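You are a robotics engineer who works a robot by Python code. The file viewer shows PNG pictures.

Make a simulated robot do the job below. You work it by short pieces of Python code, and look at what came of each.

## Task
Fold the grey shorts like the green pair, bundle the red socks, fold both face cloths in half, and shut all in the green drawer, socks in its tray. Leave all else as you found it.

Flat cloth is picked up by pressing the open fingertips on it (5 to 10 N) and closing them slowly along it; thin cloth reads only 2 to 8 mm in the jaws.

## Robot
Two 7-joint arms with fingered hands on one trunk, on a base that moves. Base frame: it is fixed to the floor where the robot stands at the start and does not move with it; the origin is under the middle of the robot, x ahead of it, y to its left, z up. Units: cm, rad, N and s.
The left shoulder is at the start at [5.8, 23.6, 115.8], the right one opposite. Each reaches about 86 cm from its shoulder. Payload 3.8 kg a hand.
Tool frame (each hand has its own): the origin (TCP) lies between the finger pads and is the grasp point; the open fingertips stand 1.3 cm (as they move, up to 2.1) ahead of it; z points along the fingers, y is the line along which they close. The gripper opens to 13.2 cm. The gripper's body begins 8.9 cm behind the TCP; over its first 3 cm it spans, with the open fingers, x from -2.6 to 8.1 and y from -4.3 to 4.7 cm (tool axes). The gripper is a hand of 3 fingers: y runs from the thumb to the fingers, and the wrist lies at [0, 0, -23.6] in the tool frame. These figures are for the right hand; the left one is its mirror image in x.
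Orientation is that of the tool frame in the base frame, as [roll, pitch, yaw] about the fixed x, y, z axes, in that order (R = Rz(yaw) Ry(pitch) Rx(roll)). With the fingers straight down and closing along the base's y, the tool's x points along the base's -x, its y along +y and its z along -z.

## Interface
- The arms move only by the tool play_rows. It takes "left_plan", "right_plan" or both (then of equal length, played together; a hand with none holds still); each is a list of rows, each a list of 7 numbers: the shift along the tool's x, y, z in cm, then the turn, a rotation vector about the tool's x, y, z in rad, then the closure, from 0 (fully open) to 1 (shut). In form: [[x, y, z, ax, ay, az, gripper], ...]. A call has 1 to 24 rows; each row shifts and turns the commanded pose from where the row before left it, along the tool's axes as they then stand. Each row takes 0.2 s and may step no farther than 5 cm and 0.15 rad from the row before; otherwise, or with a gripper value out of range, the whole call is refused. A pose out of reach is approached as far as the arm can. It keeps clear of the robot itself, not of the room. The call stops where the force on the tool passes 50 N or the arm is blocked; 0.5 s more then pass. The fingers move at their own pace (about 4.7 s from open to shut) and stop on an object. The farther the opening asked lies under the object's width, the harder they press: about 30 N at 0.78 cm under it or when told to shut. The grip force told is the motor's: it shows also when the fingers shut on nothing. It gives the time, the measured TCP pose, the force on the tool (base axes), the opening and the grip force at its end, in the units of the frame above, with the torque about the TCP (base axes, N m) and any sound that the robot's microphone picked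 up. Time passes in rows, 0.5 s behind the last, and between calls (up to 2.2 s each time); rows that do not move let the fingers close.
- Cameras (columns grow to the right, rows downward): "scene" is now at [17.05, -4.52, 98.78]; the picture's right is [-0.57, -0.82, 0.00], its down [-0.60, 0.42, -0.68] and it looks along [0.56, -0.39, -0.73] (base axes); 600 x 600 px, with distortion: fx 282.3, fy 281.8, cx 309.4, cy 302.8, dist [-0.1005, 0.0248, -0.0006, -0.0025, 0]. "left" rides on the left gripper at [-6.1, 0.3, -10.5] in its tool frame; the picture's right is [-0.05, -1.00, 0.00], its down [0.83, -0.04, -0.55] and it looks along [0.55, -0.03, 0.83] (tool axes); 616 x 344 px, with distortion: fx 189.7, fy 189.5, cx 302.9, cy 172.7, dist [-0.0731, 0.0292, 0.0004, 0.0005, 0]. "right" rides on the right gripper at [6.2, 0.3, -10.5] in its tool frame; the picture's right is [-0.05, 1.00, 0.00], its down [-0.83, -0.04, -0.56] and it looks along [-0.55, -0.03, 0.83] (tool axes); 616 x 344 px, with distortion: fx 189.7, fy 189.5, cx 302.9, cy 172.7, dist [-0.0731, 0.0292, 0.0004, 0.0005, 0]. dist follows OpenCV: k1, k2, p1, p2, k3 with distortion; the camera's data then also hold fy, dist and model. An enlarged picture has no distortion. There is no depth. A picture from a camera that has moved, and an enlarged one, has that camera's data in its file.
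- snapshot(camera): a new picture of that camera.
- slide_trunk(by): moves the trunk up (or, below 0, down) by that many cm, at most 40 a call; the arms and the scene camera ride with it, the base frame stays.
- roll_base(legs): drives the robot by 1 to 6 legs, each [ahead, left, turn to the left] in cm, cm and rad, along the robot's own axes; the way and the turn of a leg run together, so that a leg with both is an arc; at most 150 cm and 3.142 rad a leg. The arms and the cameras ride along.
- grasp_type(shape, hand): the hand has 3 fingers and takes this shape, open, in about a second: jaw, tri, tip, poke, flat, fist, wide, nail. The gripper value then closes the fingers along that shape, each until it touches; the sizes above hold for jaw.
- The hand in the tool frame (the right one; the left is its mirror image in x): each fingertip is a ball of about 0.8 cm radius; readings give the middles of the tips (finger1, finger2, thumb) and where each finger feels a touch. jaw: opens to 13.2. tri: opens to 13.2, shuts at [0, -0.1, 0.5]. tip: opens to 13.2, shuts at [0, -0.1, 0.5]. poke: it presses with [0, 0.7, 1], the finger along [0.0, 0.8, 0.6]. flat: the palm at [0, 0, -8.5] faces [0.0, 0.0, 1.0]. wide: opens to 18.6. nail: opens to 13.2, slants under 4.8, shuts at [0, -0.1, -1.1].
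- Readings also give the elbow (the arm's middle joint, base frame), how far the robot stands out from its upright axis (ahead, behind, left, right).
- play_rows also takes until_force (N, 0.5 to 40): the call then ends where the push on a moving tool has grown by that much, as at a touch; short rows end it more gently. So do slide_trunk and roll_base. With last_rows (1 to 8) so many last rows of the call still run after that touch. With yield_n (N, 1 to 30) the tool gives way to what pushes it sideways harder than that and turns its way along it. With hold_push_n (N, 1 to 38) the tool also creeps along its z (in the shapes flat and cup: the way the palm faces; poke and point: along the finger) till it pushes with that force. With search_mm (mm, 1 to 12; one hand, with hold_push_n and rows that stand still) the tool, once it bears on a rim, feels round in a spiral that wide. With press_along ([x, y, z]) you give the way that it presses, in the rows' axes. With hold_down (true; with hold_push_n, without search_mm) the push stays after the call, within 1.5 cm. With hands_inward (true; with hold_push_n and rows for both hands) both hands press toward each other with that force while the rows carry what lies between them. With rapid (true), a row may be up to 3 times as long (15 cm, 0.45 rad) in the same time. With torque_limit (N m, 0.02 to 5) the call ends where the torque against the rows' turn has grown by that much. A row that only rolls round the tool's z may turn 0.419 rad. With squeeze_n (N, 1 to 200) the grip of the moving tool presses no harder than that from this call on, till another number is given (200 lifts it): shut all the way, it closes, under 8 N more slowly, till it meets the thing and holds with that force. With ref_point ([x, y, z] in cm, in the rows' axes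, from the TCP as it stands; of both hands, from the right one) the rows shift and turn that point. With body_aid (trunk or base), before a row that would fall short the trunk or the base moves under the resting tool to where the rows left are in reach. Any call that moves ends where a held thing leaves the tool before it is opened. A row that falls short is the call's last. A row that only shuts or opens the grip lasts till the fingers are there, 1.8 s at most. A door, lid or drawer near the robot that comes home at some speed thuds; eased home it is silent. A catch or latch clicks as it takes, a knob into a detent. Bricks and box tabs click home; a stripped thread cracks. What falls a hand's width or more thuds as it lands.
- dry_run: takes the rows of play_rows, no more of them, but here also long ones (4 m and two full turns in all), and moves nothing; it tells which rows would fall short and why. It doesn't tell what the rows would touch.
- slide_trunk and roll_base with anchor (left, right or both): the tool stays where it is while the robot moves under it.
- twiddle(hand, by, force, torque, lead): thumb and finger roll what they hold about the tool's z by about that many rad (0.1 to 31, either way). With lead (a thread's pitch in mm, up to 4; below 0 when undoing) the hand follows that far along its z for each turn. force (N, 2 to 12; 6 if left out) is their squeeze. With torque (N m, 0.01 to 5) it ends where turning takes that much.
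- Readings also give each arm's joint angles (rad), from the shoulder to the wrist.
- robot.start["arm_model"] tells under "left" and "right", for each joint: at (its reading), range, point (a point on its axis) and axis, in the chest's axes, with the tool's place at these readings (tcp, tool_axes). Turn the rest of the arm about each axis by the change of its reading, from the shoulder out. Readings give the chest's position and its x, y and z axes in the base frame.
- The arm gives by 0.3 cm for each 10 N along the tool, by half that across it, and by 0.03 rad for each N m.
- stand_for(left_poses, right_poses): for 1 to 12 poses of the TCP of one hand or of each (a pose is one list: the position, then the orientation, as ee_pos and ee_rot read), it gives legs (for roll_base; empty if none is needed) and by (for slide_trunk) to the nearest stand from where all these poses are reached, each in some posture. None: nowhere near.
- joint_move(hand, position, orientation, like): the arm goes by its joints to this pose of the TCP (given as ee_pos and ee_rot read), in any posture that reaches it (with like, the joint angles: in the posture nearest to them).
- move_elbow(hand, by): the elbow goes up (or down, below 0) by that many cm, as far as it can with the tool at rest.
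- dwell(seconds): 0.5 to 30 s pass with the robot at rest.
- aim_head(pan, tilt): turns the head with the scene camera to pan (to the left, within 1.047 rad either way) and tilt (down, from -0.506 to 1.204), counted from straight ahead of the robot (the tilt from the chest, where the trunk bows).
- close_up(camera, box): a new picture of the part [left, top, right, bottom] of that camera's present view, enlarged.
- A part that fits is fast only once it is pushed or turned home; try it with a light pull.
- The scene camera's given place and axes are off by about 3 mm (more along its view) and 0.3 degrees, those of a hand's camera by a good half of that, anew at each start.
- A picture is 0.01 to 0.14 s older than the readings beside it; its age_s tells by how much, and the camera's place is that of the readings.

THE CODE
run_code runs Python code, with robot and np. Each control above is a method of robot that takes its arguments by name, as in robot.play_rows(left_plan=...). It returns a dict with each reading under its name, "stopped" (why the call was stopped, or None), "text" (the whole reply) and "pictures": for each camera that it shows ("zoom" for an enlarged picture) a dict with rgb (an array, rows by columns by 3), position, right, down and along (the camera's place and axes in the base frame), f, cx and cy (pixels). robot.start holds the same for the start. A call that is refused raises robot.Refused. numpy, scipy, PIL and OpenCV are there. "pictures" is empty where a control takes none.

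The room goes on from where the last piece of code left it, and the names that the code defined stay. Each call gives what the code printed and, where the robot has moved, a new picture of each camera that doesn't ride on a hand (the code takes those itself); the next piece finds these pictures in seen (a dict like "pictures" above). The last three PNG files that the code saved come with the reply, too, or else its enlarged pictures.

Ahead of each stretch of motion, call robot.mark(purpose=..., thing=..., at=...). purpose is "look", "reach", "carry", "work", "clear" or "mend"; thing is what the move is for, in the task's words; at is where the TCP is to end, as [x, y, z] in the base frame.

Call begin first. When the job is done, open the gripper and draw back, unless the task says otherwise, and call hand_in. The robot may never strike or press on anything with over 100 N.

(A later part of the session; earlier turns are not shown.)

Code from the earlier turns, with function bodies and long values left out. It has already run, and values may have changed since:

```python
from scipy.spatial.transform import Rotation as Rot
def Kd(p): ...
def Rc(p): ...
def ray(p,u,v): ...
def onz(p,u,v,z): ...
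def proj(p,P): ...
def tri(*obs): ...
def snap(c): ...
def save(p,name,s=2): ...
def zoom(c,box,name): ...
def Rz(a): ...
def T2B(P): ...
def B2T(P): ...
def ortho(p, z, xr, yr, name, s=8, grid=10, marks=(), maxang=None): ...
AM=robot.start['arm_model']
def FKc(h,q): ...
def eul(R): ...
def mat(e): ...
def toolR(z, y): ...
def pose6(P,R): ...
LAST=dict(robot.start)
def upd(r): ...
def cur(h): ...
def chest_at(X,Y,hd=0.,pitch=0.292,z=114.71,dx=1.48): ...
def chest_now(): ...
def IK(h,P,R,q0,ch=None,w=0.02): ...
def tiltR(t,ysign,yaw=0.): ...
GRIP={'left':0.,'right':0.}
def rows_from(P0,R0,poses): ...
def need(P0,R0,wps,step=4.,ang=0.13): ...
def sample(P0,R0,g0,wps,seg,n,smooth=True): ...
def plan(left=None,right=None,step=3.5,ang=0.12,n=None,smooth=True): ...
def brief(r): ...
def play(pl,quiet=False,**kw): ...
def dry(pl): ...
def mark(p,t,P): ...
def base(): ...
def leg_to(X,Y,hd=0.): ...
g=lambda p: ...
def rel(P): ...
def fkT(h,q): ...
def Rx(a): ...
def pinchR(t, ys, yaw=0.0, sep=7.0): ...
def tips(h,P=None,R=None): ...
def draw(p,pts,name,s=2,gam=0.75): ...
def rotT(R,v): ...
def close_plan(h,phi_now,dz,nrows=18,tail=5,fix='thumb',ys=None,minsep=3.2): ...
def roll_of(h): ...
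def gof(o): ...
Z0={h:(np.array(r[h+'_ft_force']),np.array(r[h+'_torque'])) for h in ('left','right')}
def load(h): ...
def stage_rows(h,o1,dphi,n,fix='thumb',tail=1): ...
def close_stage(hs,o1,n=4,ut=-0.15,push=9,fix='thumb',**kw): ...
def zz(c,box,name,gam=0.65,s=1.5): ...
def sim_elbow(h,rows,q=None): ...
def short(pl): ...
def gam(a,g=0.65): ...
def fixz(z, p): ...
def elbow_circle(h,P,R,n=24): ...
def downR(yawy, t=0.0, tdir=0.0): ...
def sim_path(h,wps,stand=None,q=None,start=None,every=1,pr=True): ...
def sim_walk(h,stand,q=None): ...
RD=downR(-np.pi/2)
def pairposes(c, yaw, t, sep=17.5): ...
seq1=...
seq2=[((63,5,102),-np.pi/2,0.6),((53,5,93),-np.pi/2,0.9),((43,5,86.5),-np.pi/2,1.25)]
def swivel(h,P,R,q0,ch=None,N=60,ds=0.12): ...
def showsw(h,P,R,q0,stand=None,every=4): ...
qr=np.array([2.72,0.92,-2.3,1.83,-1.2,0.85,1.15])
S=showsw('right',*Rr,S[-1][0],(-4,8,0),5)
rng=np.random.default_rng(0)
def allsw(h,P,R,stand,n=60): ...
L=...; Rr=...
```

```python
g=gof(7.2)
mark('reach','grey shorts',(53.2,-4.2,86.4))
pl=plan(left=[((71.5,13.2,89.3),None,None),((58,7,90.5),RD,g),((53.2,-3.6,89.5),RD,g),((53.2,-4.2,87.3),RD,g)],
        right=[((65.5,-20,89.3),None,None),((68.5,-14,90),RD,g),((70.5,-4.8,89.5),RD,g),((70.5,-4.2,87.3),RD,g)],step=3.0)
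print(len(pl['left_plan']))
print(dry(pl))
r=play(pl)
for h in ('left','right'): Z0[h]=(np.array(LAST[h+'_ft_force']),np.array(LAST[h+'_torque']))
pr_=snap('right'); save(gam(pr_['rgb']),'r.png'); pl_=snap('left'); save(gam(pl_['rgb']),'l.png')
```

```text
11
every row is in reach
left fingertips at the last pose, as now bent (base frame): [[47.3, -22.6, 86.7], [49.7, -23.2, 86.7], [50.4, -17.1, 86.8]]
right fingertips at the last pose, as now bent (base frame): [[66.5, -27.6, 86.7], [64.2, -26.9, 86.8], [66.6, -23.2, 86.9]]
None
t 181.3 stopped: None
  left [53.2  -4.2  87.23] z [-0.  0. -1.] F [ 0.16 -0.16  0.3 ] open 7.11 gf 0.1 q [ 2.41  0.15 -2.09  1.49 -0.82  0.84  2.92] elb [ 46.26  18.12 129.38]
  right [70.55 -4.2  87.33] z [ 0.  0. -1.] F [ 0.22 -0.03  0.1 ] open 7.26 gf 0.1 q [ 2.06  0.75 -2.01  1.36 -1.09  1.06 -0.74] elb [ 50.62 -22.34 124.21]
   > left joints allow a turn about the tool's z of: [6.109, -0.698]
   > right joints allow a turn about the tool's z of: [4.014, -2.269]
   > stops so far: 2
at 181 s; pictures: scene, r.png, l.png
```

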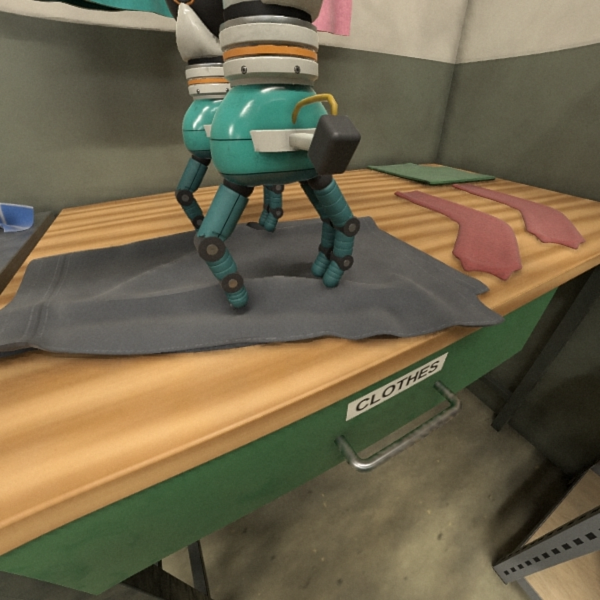

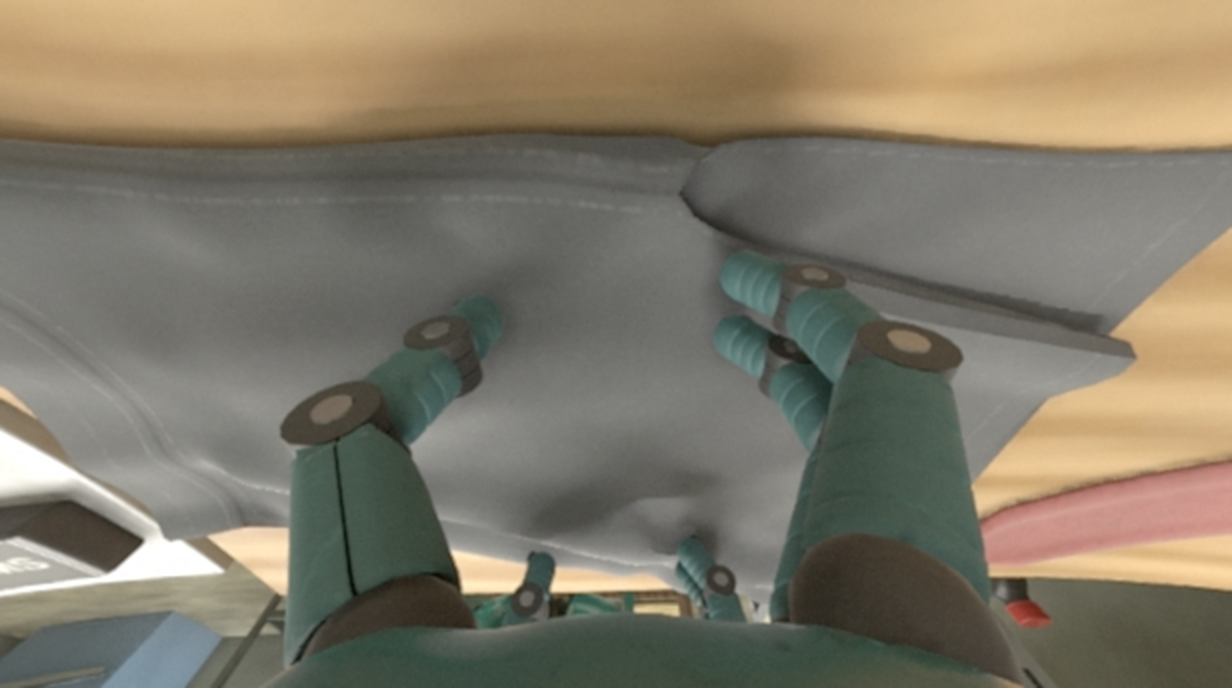

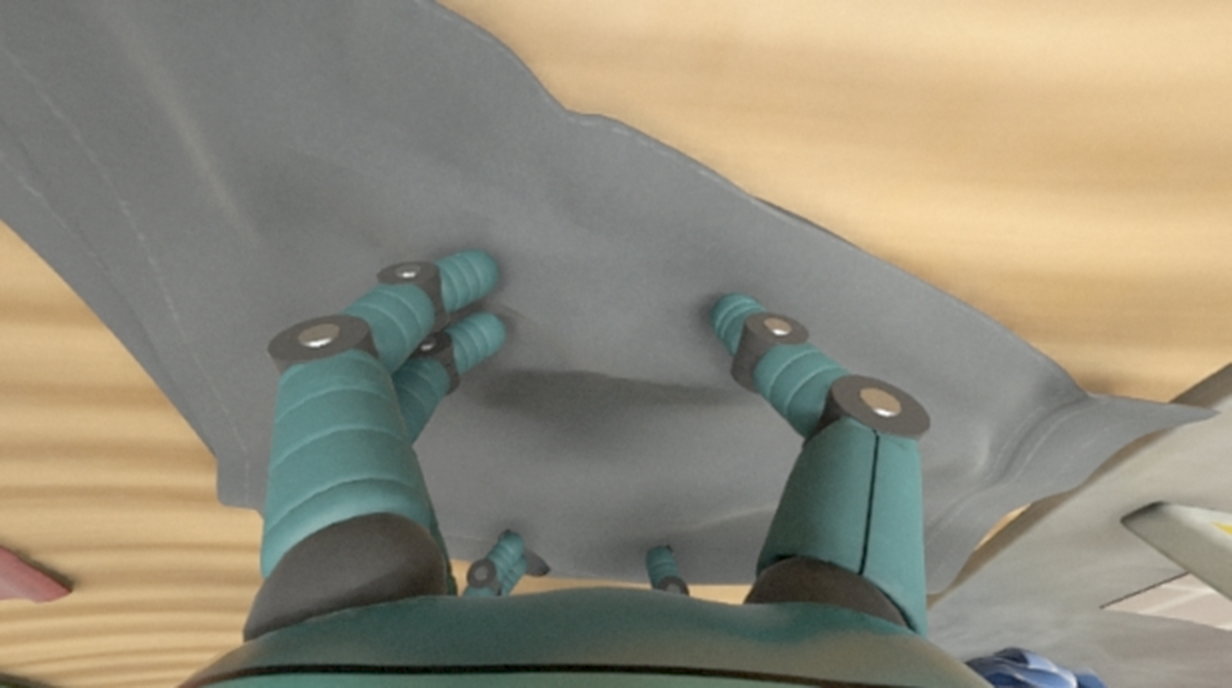

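```python
mark('work','grey shorts',(53.2,-0.6,86.0))
rows=[[0,0,0.45,0,0,0,GRIP['left']],[0,0,0.35,0,0,0,GRIP['left']]]+[[0,0,0,0,0,0,GRIP['left']]]*4
r=play({'left_plan':rows,'right_plan':rows},hold_push_n=8)
for h in ('left','right'): print(h,load(h),r.get(h+'_touch'))
r=close_stage(['left','right'],4.6,n=5,push=8)
pr_=snap('right'); save(gam(pr_['rgb']),'r.png'); pl_=snap('left'); save(gam(pl_['rgb']),'l.png')
```

```text
t 183.0 stopped: None
  left [53.11 -4.24 85.79] z [ 0.   -0.01 -1.  ] F [-0.27  0.86  8.7 ] open 7.14 gf 0.0 q [ 2.39  0.14 -2.1   1.49 -0.84  0.8   2.93] elb [ 46.4   17.75 128.59]
  right [70.51 -4.1  85.99] z [ 0.  0. -1.] F [ 0.21 -0.98  8.3 ] open 7.18 gf 0.1 q [ 2.04  0.74 -2.01  1.35 -1.11  1.04 -0.73] elb [ 50.84 -22.08 123.32]
   > left_mean force: [0.21, 0.31, 7.5]
   > right_mean force: [0.02, -0.6, 8.25]
   > left joints allow a turn about the tool's z of: [6.109, -0.698]
   > right joints allow a turn about the tool's z of: [4.014, -2.269]
   > stops so far: 2
left (np.float64(8.399999999999999), np.float64(0.6555642452736531), np.float64(8.81043456943241)) None
right (np.float64(8.200000000000001), np.float64(0.17284789962251224), np.float64(8.969741575461775)) None
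left o 4.56 gf 0.0 load [12.7  -0.27  6.09] roll 0.023 P [53.18 -2.97 85.78] q4 1.545 None
right o 4.64 gf 0.1 load [9.9  0.11 6.09] roll 0.004 P [70.48 -2.76 85.97] q4 1.33 None
at 185 s; pictures: scene, r.png, l.png
```

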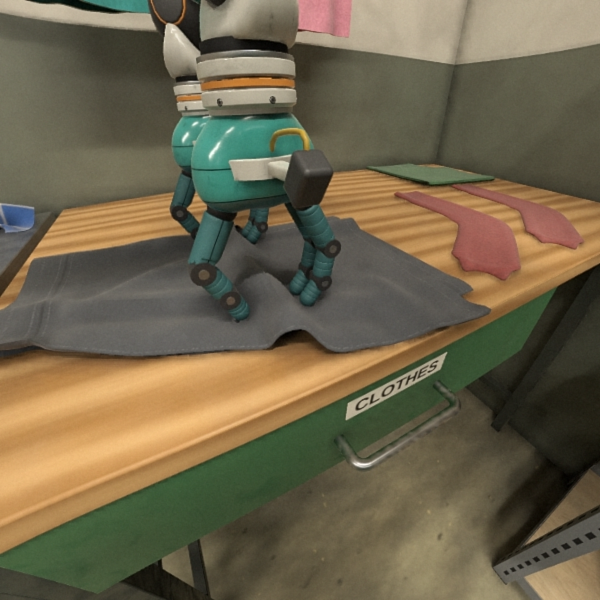

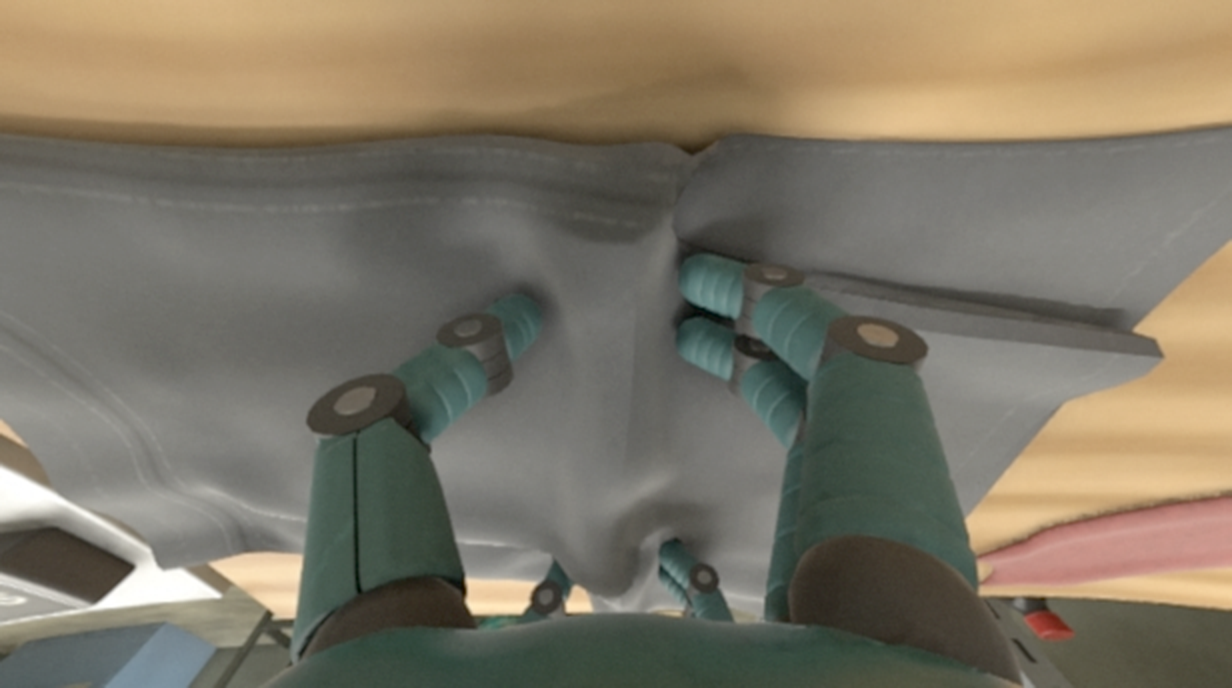

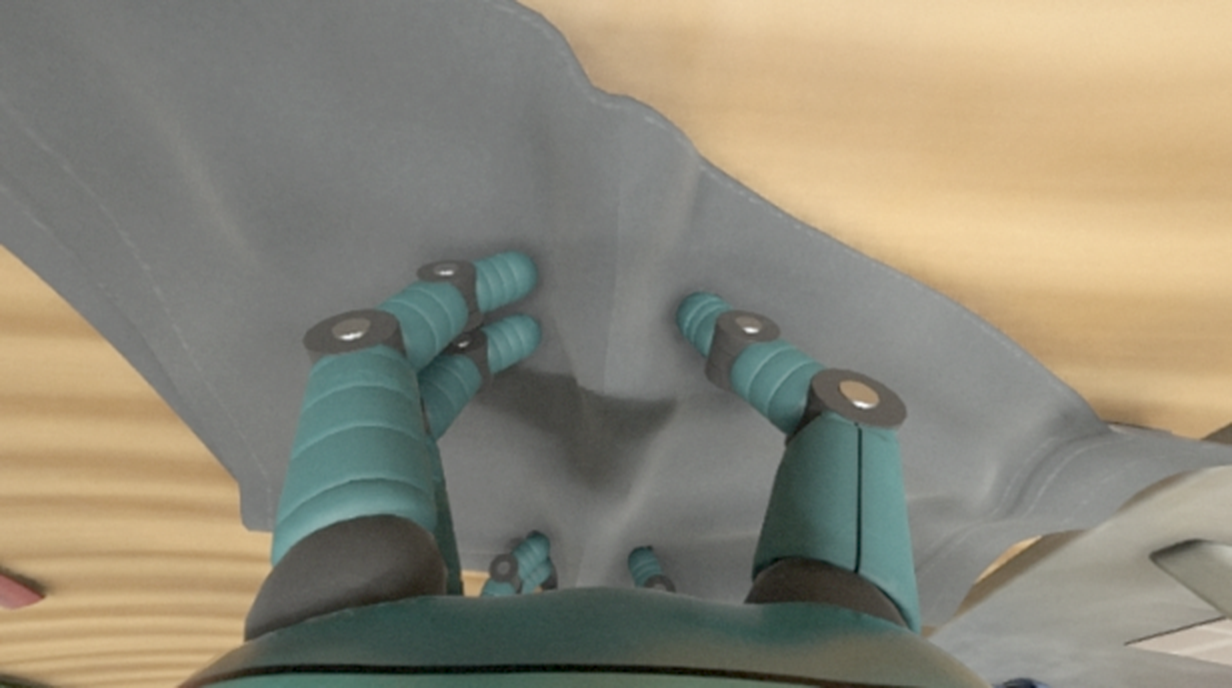

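```python
r=close_stage(['left','right'],2.0,n=5,push=8)
r=close_stage(['left','right'],0.0,n=4,push=7,squeeze_n=14)
pr_=snap('right'); save(gam(pr_['rgb']),'r.png'); pl_=snap('left'); save(gam(pl_['rgb']),'l.png')
```

```text
left o 1.75 gf 2.7 load [10.3  -0.23  2.46] roll 0.037 P [53.16 -1.78 85.61] q4 1.597 None
right o 1.82 gf 2.7 load [10.8  -0.11  2.74] roll 0.019 P [70.5  -1.67 85.87] q4 1.302 None
left o 1.29 gf 13.6 load [8.4  0.32 2.16] roll 0.044 P [53.22 -0.84 85.65] q4 1.637 None
right o 1.48 gf 13.9 load [5.9  0.31 2.24] roll 0.032 P [70.47 -0.72 85.93] q4 1.285 None
at 188 s; pictures: scene, r.png, l.png
```

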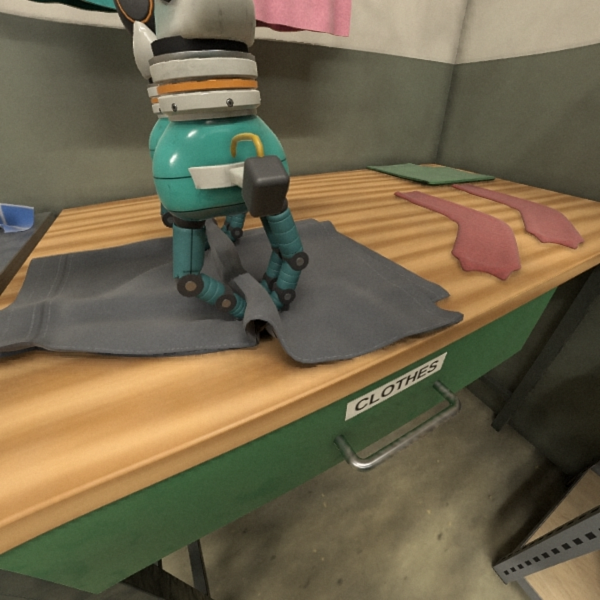

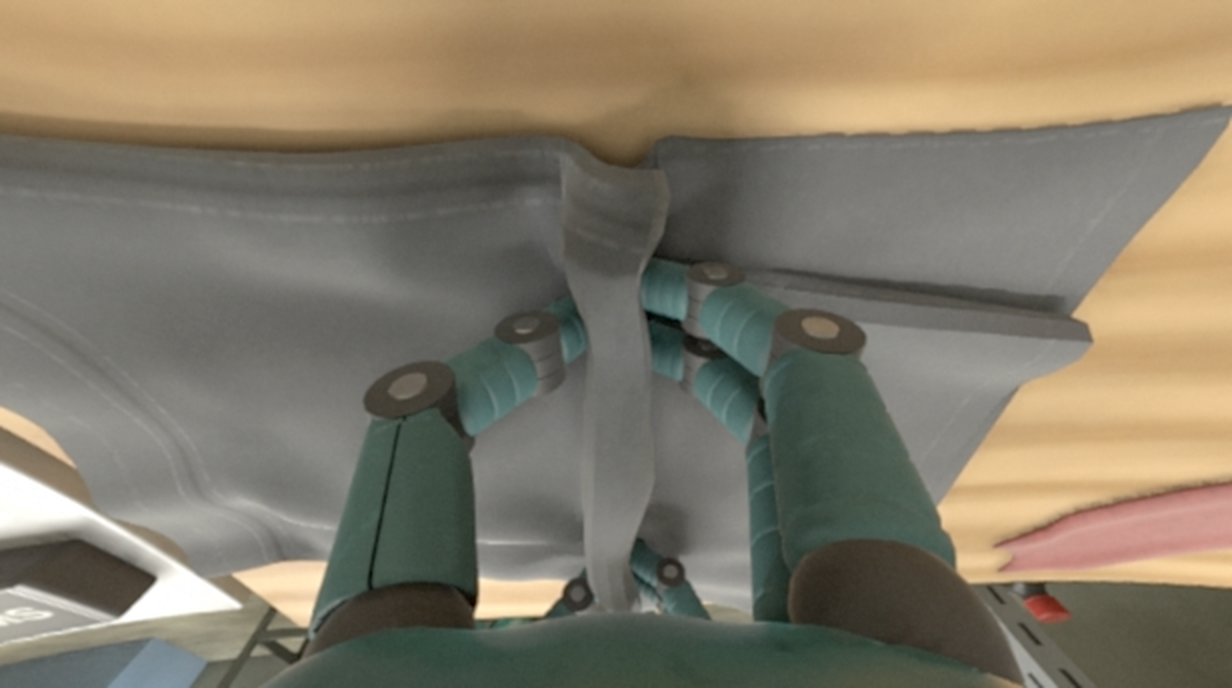

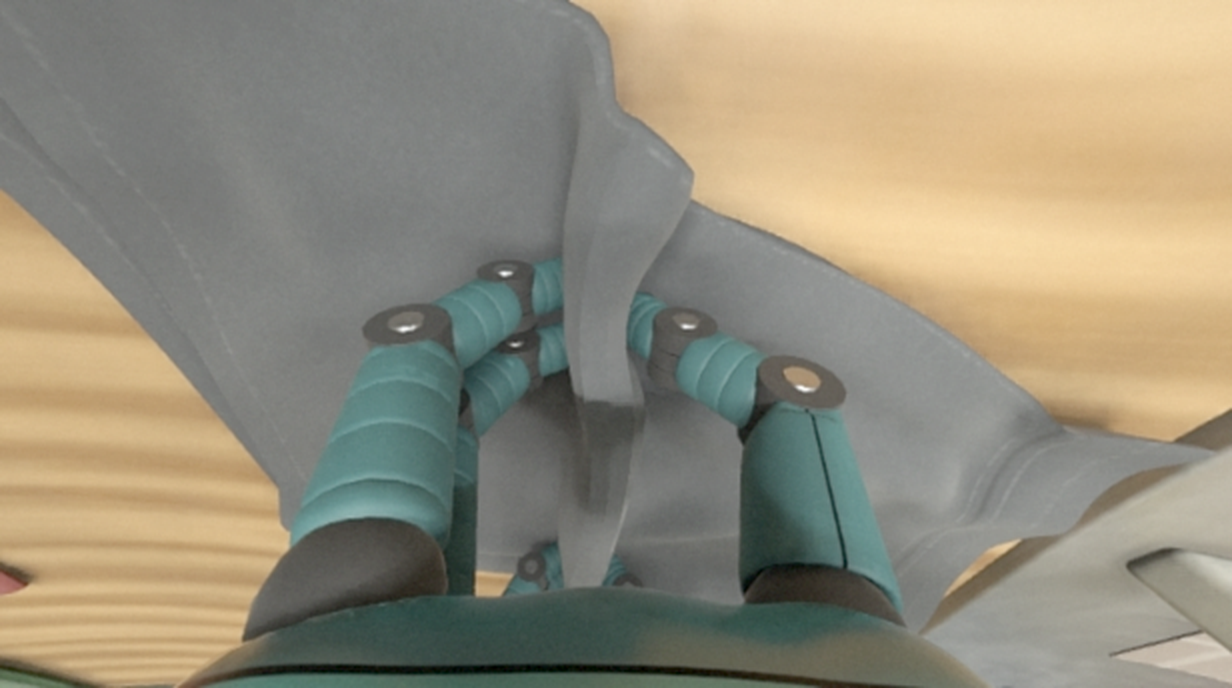

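```python
SEP=17.3
def pp(c,yaw,t,sep=None,inw=0.):
    (a,Ra),(b,Rb)=pairposes(c,yaw,t,SEP if sep is None else sep)
    return (a,rotT(Ra,np.array([0,0,-inw]))),(b,rotT(Rb,np.array([0,0,inw])))
def both(seq,g=None,**kw):
    Ls=[];Rs=[]
    for s in seq:
        l,r_=pp(*s); Ls.append((l[0],l[1],g)); Rs.append((r_[0],r_[1],g))
    return plan(left=Ls,right=Rs,**kw)
mark('work','grey shorts',(53.2,0,108))
pl=both([((61.85,-0.8,90),0,0),((61.85,-0.5,100),0,0),((62,0,108),-0.1,0.0)],step=1.8)
print(len(pl['left_plan'])); dry(pl)
r=play(pl)
pr_=snap('right'); save(gam(pr_['rgb']),'r.png'); pl_=snap('left'); save(gam(pl_['rgb']),'l.png')
```

```text
13
every row is in reach
left fingertips at the last pose, as now bent (base frame): [[49.7, -15.8, 107.3], [51.9, -16.7, 107.2], [51.7, -14.3, 107.6]]
right fingertips at the last pose, as now bent (base frame): [[67.7, -23.6, 107.2], [65.5, -22.7, 107.2], [67.5, -21.0, 107.4]]
t 191.0 stopped: None
  left [ 53.46   0.98 107.65] z [-0.01  0.01 -1.  ] F [ 1.8  -0.06 -0.6 ] open 0.95 gf 14.2 q [ 2.66  0.5  -1.93  1.56 -0.67  1.21  2.69] elb [ 42.09  26.98 139.92]
  right [ 70.62  -0.72 107.63] z [ 0.    0.01 -1.  ] F [-1.42  0.18 -1.1 ] open 1.25 gf 14.2 q [ 2.33  0.76 -1.87  1.19 -0.93  1.46 -0.7 ] elb [ 47.71 -20.12 132.6 ]
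   > left joints allow a turn about the tool's z of: [5.934, -0.698]
   > right joints allow a turn about the tool's z of: [4.014, -2.443]
   > stops so far: 2
at 192 s; pictures: scene, r.png, l.png
```

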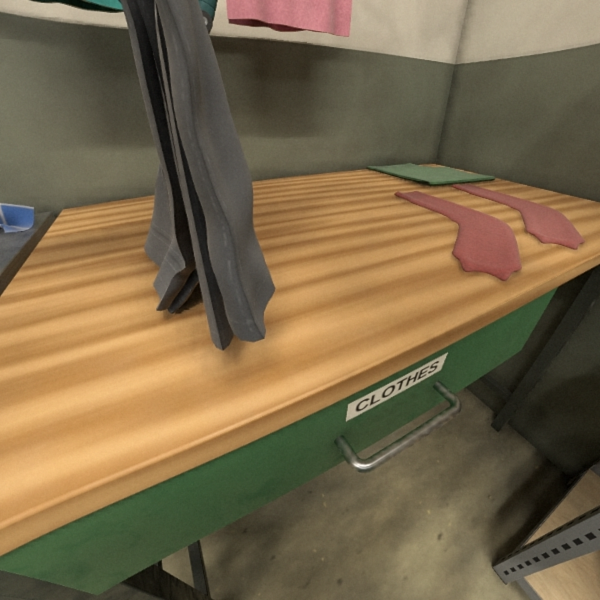

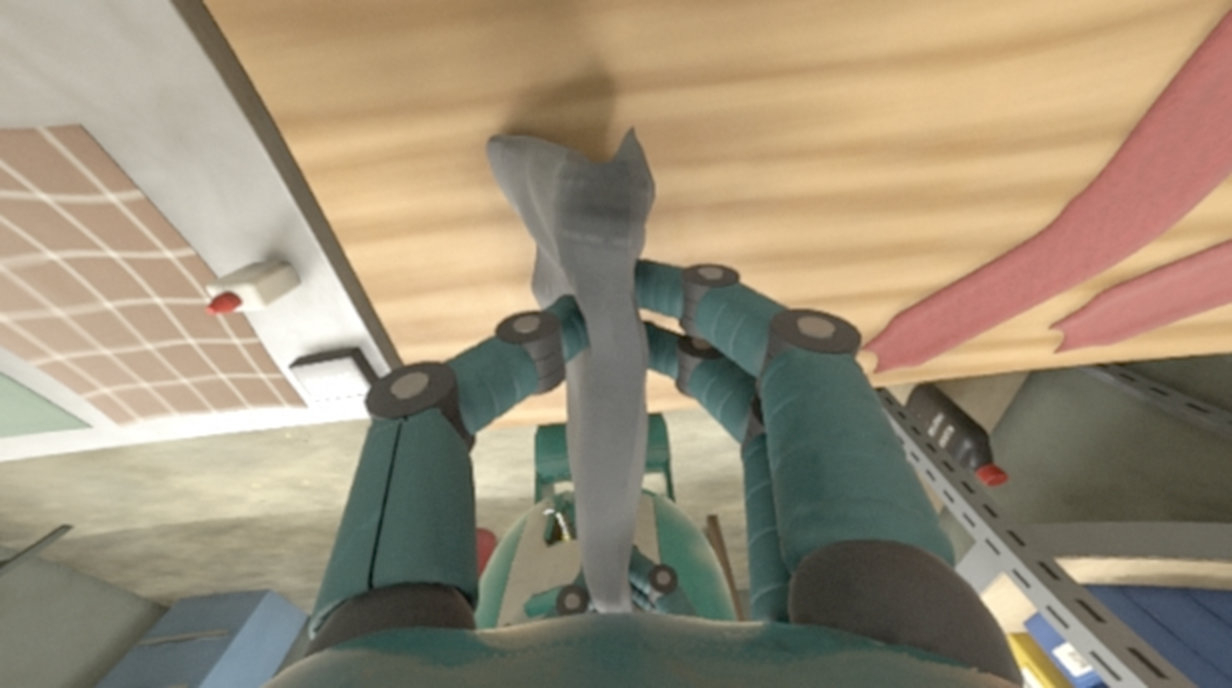

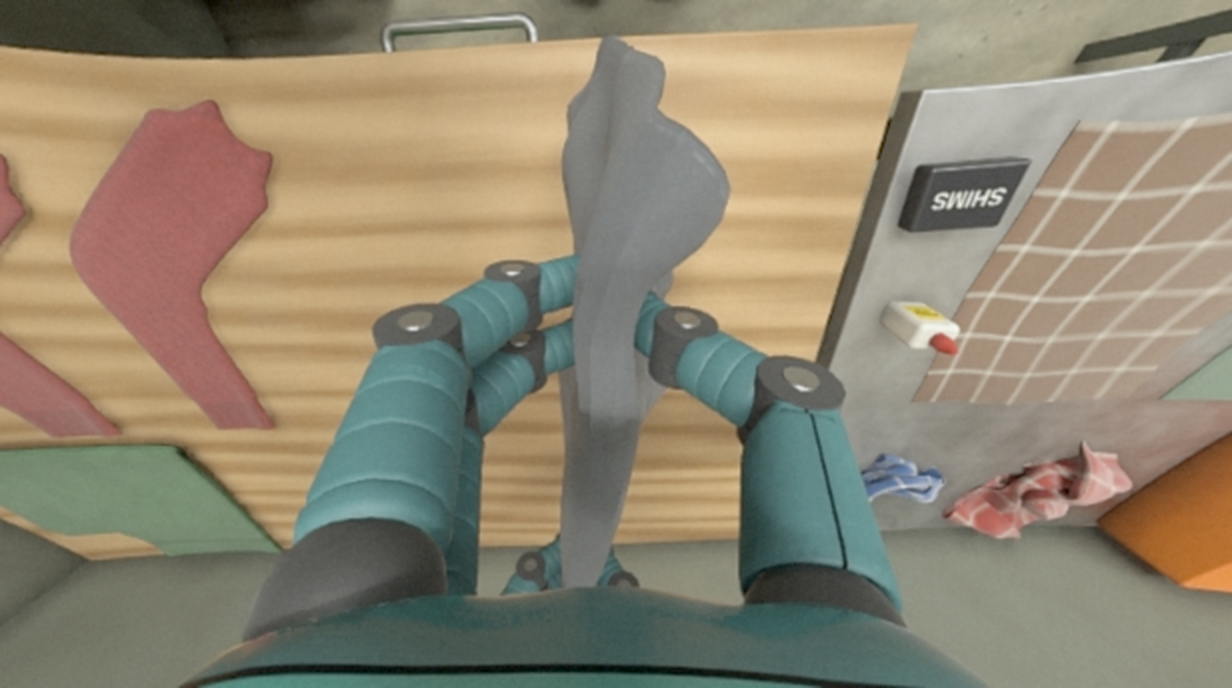

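```python
SEP=17.1
mark('work','grey shorts',(69,13.5,109))
pl=both([((63,1,109.5),-0.45,0.05),((66,3,110),-1.0,0.22),((69,5,109),-np.pi/2,0.5)],step=2.0,ang=0.11)
print(len(pl['left_plan'])); dry(pl)
e=sim_elbow('right',pl['right_plan']); print(e[-1])
r=play(pl)
if not r['stopped']:
    for h in ('left','right'): sim_walk(h,(-2,8,0))
```

```text
15
every row is in reach
left fingertips at the last pose, as now bent (base frame): [[69.5, -6.5, 108.0], [68.9, -8.8, 108.2], [70.9, -8.2, 109.3]]
right fingertips at the last pose, as now bent (base frame): [[63.7, -25.2, 108.1], [64.3, -22.9, 108.1], [65.8, -24.6, 109.4]]
[ 39.33 -24.11 141.35   2.74   0.93  -2.28   1.86  -1.28   0.85   1.22   0.  ]
t 195.8 stopped: None
  left [ 69.05  13.44 108.94] z [ 0.48 -0.   -0.88] F [ 0.56 -4.75 -1.3 ] open 0.95 gf 14.4 q [ 2.5   0.85 -1.91  1.76 -1.42  1.09  1.35] elb [ 43.7   38.82 137.29]
  right [ 69.03  -3.45 109.  ] z [ 0.48 -0.   -0.88] F [ 0.38  4.11 -1.  ] open 1.22 gf 14.0 q [ 2.6   1.01 -2.08  1.86 -1.4   0.99  1.27] elb [ 41.03 -26.55 138.69]
   > left joints allow a turn about the tool's z of: [4.363, -1.92]
   > right joints allow a turn about the tool's z of: [1.92, -4.189]
   > stops so far: 2
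walk left [ 33.6   31.16 129.43] rack 78.4 0.0015960816234570538
walk right [ 32.38 -19.21 131.37] rack 26.7 0.0013164544307132076
at 196 s; pictures: scene
```

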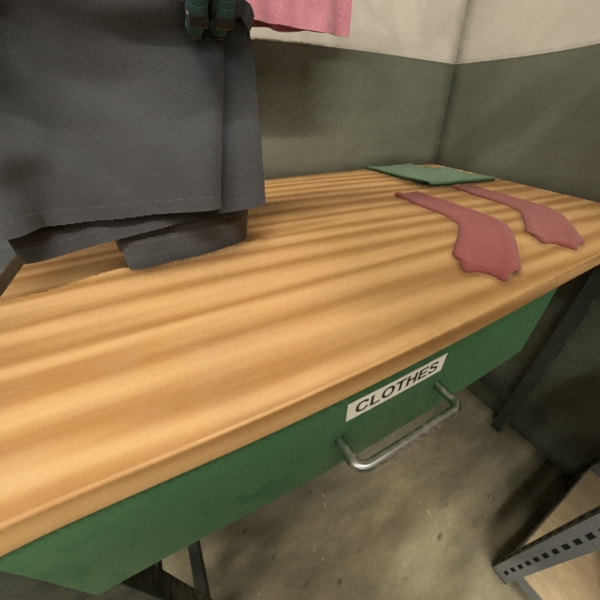

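```python
Y90=-np.pi/2
for stand,inw,tf in [((-4,8,0),0.12,1.0),((-8,6,0),0.12,1.1),((-8,6,0),0.0,1.1),((-8,5,0),0.2,1.2)]:
    print(stand,inw,tf)
    seq=[((63,5,103),Y90,0.7,16.6,inw*.3),((53,5,93.5),Y90,0.9,16.6,inw*.7),((43.3,5,86.3),Y90,tf,16.6,inw)]
    for i,h in enumerate(['left','right']):
        q=sim_walk(h,stand)
        sim_path(h,[pp(*s)[i] for s in seq],stand=stand,q=q)
```

```text
(-4, 8, 0) 0.12 1.0
walk left [ 32.17  28.9  127.69] rack 76.0 0.0029364347229467497
left [ 63.   13.3 103. ] elb [ 30.48  36.06 131.14] rack 79.7 err 0.00 [ 2.31  0.72 -1.97  1.5  -1.73  0.88  1.37]
left [53.  13.3 93.5] elb [ 31.96  38.23 126.66] rack 83.8 err 0.00 [ 2.16  0.75 -2.02  2.03 -2.5   1.12  2.11]
left [43.3 13.3 86.3] elb [ 34.03  34.42 119.88] rack 81.7 err 0.00 [ 1.99  0.57 -2.14  2.26 -2.83  1.52  2.44]
walk right [ 31.32 -17.48 129.81] rack 26.7 0.0020054058639168136
right [ 63.   -3.3 103. ] elb [ 28.55 -23.46 132.88] rack 23.8 err 0.00 [ 2.37  0.86 -2.11  1.6  -1.72  0.76  1.33]
right [53.  -3.3 93.5] elb [ 29.81 -27.54 127.08] rack 20.3 err 0.00 [ 2.15  0.95 -2.09  2.13 -2.61  1.05  2.08]
right [43.3 -3.3 86.3] elb [ 32.28 -11.34 127.08] rack 20.4 err 1.06 [ 2.27  0.42 -2.54  2.34 -2.83  1.38  2.87]
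(-8, 6, 0) 0.12 1.1
walk left [ 28.5   21.47 123.18] rack 68.2 0.7097465001266771
left [ 63.   13.3 103. ] elb [ 27.36  34.1  129.23] rack 75.6 err 0.01 [ 2.24  0.71 -1.95  1.32 -1.67  0.85  1.19]
left [53.  13.3 93.5] elb [ 27.82  38.35 125.42] rack 81.9 err 0.00 [ 2.1   0.81 -1.99  1.92 -2.51  1.02  1.98]
left [43.3 13.3 86.3] elb [ 28.05  22.27 125.66] rack 69.0 err 0.10 [ 2.26  0.29 -2.54  2.16 -2.83  1.37  2.92]
walk right [ 28.77 -10.11 123.39] rack 26.7 0.30427379599248083
right [ 63.   -3.3 103. ] elb [ 26.38 -22.2  131.02] rack 24.6 err 0.01 [ 2.31  0.74 -2.09  1.36 -1.59  0.75  1.18]
right [53.  -3.3 93.5] elb [ 26.92 -26.94 126.85] rack 20.1 err 0.00 [ 2.15  0.86 -2.08  1.96 -2.54  0.96  2.03]
right [43.3 -3.3 86.3] elb [ 28.47 -11.63 125.69] rack 19.8 err 1.06 [ 2.24  0.35 -2.54  2.19 -2.83  1.39  2.88]
(-8, 6, 0) 0.0 1.1
walk left [ 28.5   21.47 123.18] rack 68.2 0.7097465001266771
left [ 63.   13.3 103. ] elb [ 27.39  33.56 129.33] rack 75.4 err 0.01 [ 2.25  0.69 -1.96  1.31 -1.67  0.87  1.23]
left [53.  13.3 93.5] elb [ 28.1   36.32 126.17] rack 81.2 err 0.00 [ 2.14  0.75 -2.02  1.9  -2.45  1.07  2.06]
left [43.3 13.3 86.3] elb [ 30.16  31.73 119.2 ] rack 78.6 err 0.00 [ 1.98  0.54 -2.18  2.14 -2.83  1.56  2.5 ]
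walk right [ 28.77 -10.11 123.39] rack 26.7 0.30427379599248083
right [ 63.   -3.3 103. ] elb [ 26.42 -21.65 131.14] rack 25.2 err 0.01 [ 2.32  0.73 -2.1   1.36 -1.59  0.77  1.22]
right [53.  -3.3 93.5] elb [ 27.26 -24.76 127.72] rack 22.3 err 0.00 [ 2.19  0.79 -2.12  1.94 -2.48  1.01  2.11]
right [43.3 -3.3 86.3] elb [ 29.76 -17.38 122.31] rack 22.4 err 0.00 [ 2.09  0.51 -2.35  2.18 -2.83  1.5   2.67]
(-8, 5, 0) 0.2 1.2
walk left [ 28.61  20.97 123.23] rack 67.7 0.5445312366524138
left [ 63.   13.3 103. ] elb [ 27.17  34.26 129.21] rack 75.6 err 0.01 [ 2.24  0.74 -1.95  1.35 -1.67  0.83  1.16]
left [53.  13.3 93.5] elb [ 27.26  39.68 124.71] rack 82.2 err 0.00 [ 2.06  0.88 -1.96  1.95 -2.55  0.98  1.91]
left [43.3 13.3 86.3] elb [ 28.36  20.67 123.95] rack 67.4 err 2.16 [ 2.22  0.26 -2.54  2.16 -2.83  1.5   2.9 ]
walk right [ 28.67 -10.57 123.31] rack 26.7 0.4528133328711591
right [ 63.   -3.3 103. ] elb [ 26.54 -22.82 130.85] rack 24.0 err 0.01 [ 2.31  0.73 -2.08  1.35 -1.59  0.75  1.16]
right [53.  -3.3 93.5] elb [ 26.95 -28.32 126.39] rack 18.7 err 0.00 [ 2.13  0.87 -2.06  1.96 -2.56  0.93  1.99]
right [43.3 -3.3 86.3] elb [ 28.48 -10.46 123.97] rack 18.2 err 2.43 [ 2.21  0.27 -2.54  2.17 -2.83  1.51  2.89]
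at 196 s; pictures: none, as the robot has not moved
```

```python
SEP=16.5
mark('work','grey shorts',(43.3,13.3,86.3))
r=play(both([((68,5,108.3),Y90,0.56)],n=2))
r=upd(robot.roll_base(legs=[leg_to(-5,7,0)],anchor='both')); brief(r); print(base())
r=upd(robot.aim_head(pan=-0.2,tilt=0.45))
```

```text
t 196.8 stopped: None
  left [ 67.95  13.42 108.38] z [ 0.53  0.   -0.85] F [ 0.36 -1.46 -1.4 ] open 0.95 gf 13.5 q [ 2.53  0.86 -1.93  1.86 -1.52  1.06  1.49] elb [ 43.12  39.06 137.8 ]
  right [ 68.    -3.32 108.35] z [ 0.53  0.   -0.85] F [ 0.27  0.82 -1.  ] open 1.22 gf 13.7 q [ 2.58  1.04 -2.05  1.97 -1.53  1.    1.4 ] elb [ 40.94 -27.62 138.2 ]
   > left joints allow a turn about the tool's z of: [4.363, -1.745]
   > right joints allow a turn about the tool's z of: [1.571, -4.363]
   > stops so far: 2
t 201.1 stopped: None
  left [ 68.3   13.15 108.38] z [ 0.53 -0.   -0.85] F [ 0.52 -1.3  -1.  ] open 0.95 gf 13.8 q [ 2.24  0.57 -1.85  0.9  -1.34  1.08  0.81] elb [ 31.33  30.49 128.9 ]
  right [ 68.24  -3.53 108.27] z [ 0.53 -0.   -0.85] F [ 0.01  0.95 -1.  ] open 1.22 gf 14.2 q [ 2.25  0.68 -1.91  1.   -1.31  1.03  0.77] elb [ 30.49 -19.38 129.88]
   > stops so far: 2
(array([-3.89,  7.86]), -0.01200000000000001)
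at 202 s; pictures: scene
```

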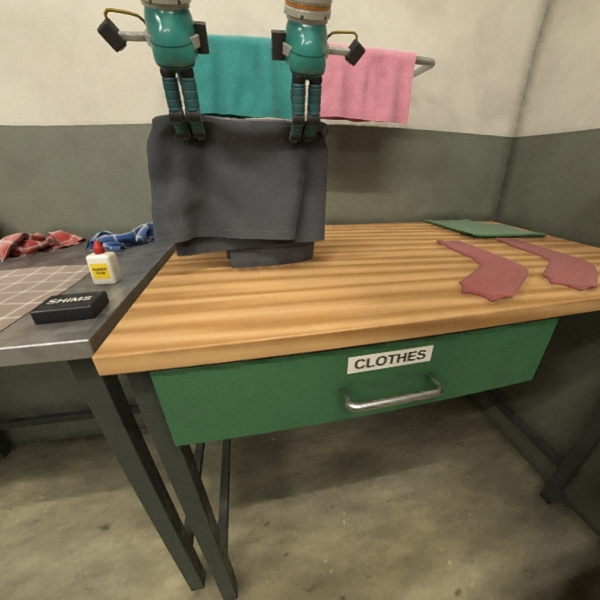

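```python
ps=snap('scene')
z=zz('scene',[120,90,360,290],'z1.png',0.55,1.3)
# intersect with vertical plane X=69
def onx(p,u,v,X):
    o,d=ray(p,u,v); return o+d*(X-o[0])/d[0]
for uv in [(153,120),(325,120),(153,241),(323,240),(177,252),(230,266),(313,258)]:
    print(uv,onx(ps,*uv,68.5))
```

```text
(153, 120) [ 68.5   -2.39 109.48]
(325, 120) [ 68.5  -32.43 111.09]
(153, 241) [68.5   0.96 91.57]
(323, 240) [ 68.5  -32.4   87.61]
(177, 252) [68.5  -2.44 89.15]
(230, 266) [ 68.5  -11.4   85.04]
(313, 258) [ 68.5  -29.86  83.84]
at 203 s; pictures: z1.png
```

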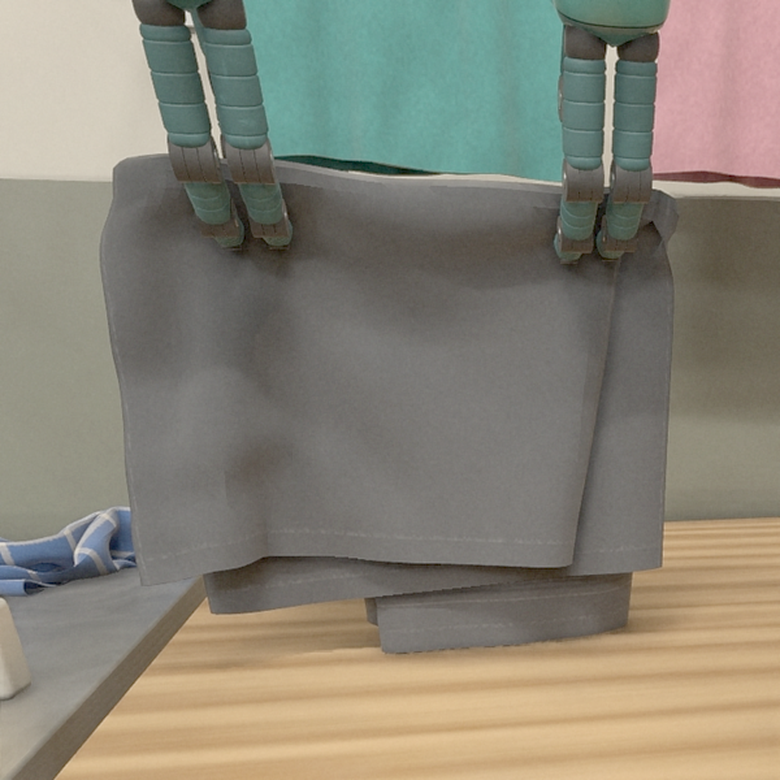

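```python
def onx(p,u,v,X):
    o,d=ray(p,u,v); o=B2T(o); d=B2T(d); return o+d*(X-o[0])/d[0]
for uv in [(153,120),(325,120),(153,241),(323,240),(177,252),(230,266),(313,258)]:
    print(uv,onx(ps,*uv,68.5))
SEP=16.6
pl=both([((64,4.7,106),Y90,0.64),((57,4.3,100.5),Y90,0.78),((51,4,94.5),Y90,0.88)],step=1.8)
print(len(pl['left_plan'])); dry(pl)
r=play(pl)
pr_=snap('right'); save(gam(pr_['rgb']),'r.png'); pl_=snap('left'); save(gam(pl_['rgb']),'l.png')
```

```text
(153, 120) [ 68.5   19.05 109.83]
(325, 120) [ 68.5   -8.49 110.11]
(153, 241) [68.5  22.75 90.82]
(323, 240) [68.5  -8.46 89.21]
(177, 252) [68.5  18.99 88.52]
(230, 266) [68.5   9.82 85.12]
(313, 258) [68.5  -6.46 85.65]
13
every row is in reach
left fingertips at the last pose, as now bent (base frame): [[52.4, -2.4, 93.5], [51.7, -4.7, 93.6], [53.2, -3.9, 95.2]]
right fingertips at the last pose, as now bent (base frame): [[46.5, -20.6, 93.6], [47.3, -18.3, 93.4], [48.1, -19.8, 95.3]]
t 205.6 stopped: None
  left [50.92 12.23 94.57] z [ 0.77 -0.   -0.64] F [ 1.16 -0.37 -0.6 ] open 0.95 gf 14.0 q [ 2.28  0.68 -2.1   2.05 -2.38  1.13  2.24] elb [ 30.64  34.05 130.11]
  right [50.94 -4.32 94.61] z [ 0.77  0.   -0.64] F [ 0.51  0.06 -0.4 ] open 1.18 gf 14.3 q [ 2.24  0.88 -2.15  2.16 -2.51  1.09  2.18] elb [ 28.93 -26.07 129.92]
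   > left joints allow a turn about the tool's z of: [5.76, -1.745]
   > right joints allow a turn about the tool's z of: [1.92, -5.585]
   > stops so far: 2
at 206 s; pictures: scene, r.png, l.png
```

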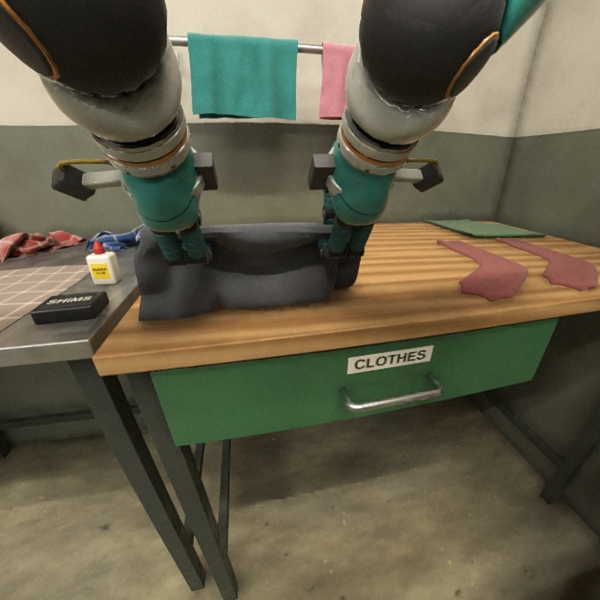

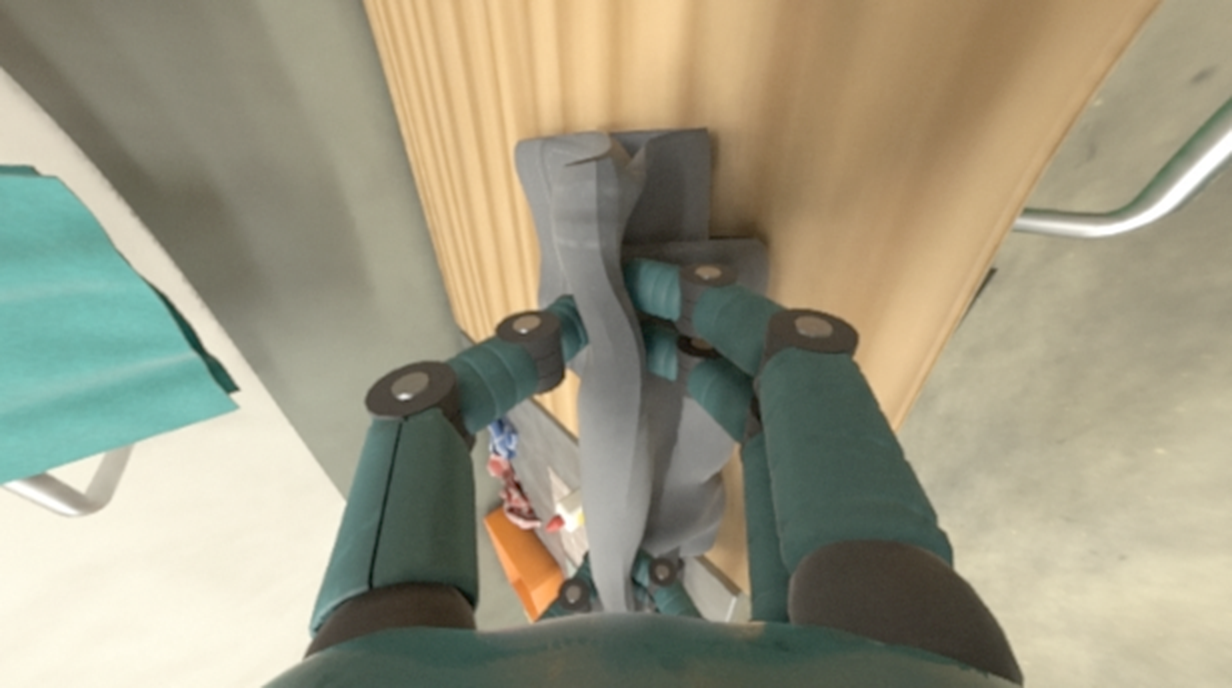

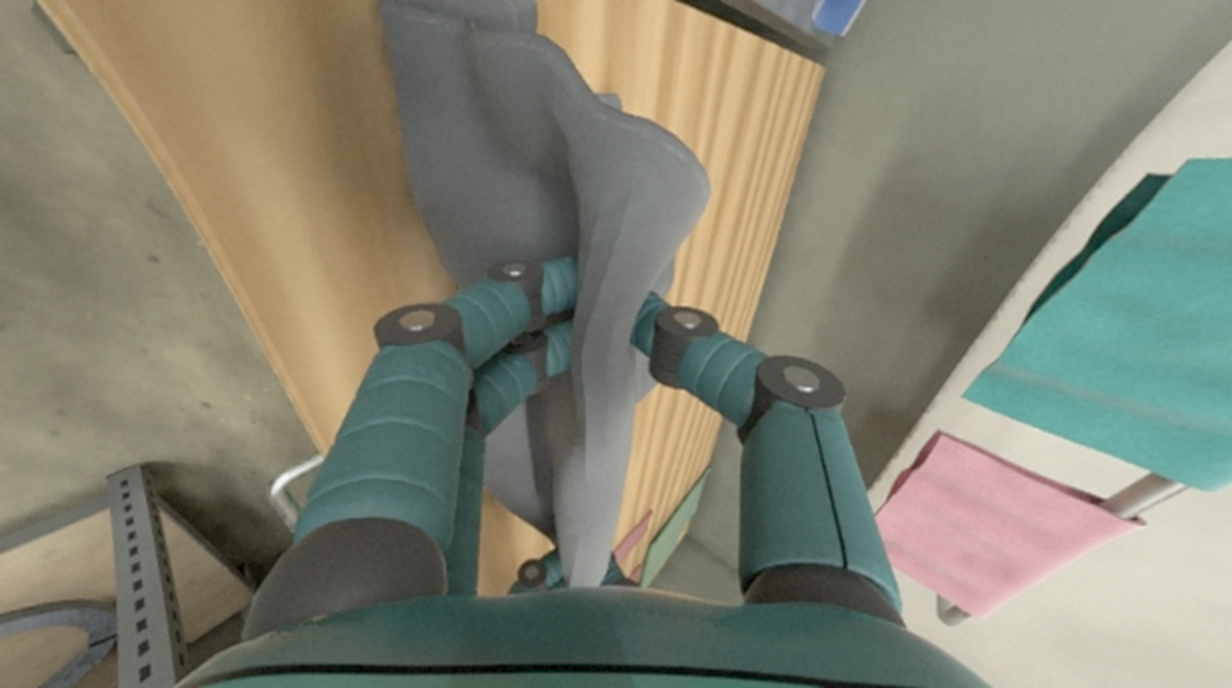

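```python
z=zz('scene',[120,200,380,340],'z1.png',0.5,1.7)
z=zz('right',[230,40,410,160],'z2.png',0.55,1.5)
z=zz('left',[160,0,380,150],'z3.png',0.55,1.5)
```

```text
at 206 s; pictures: z1.png, z2.png, z3.png
```

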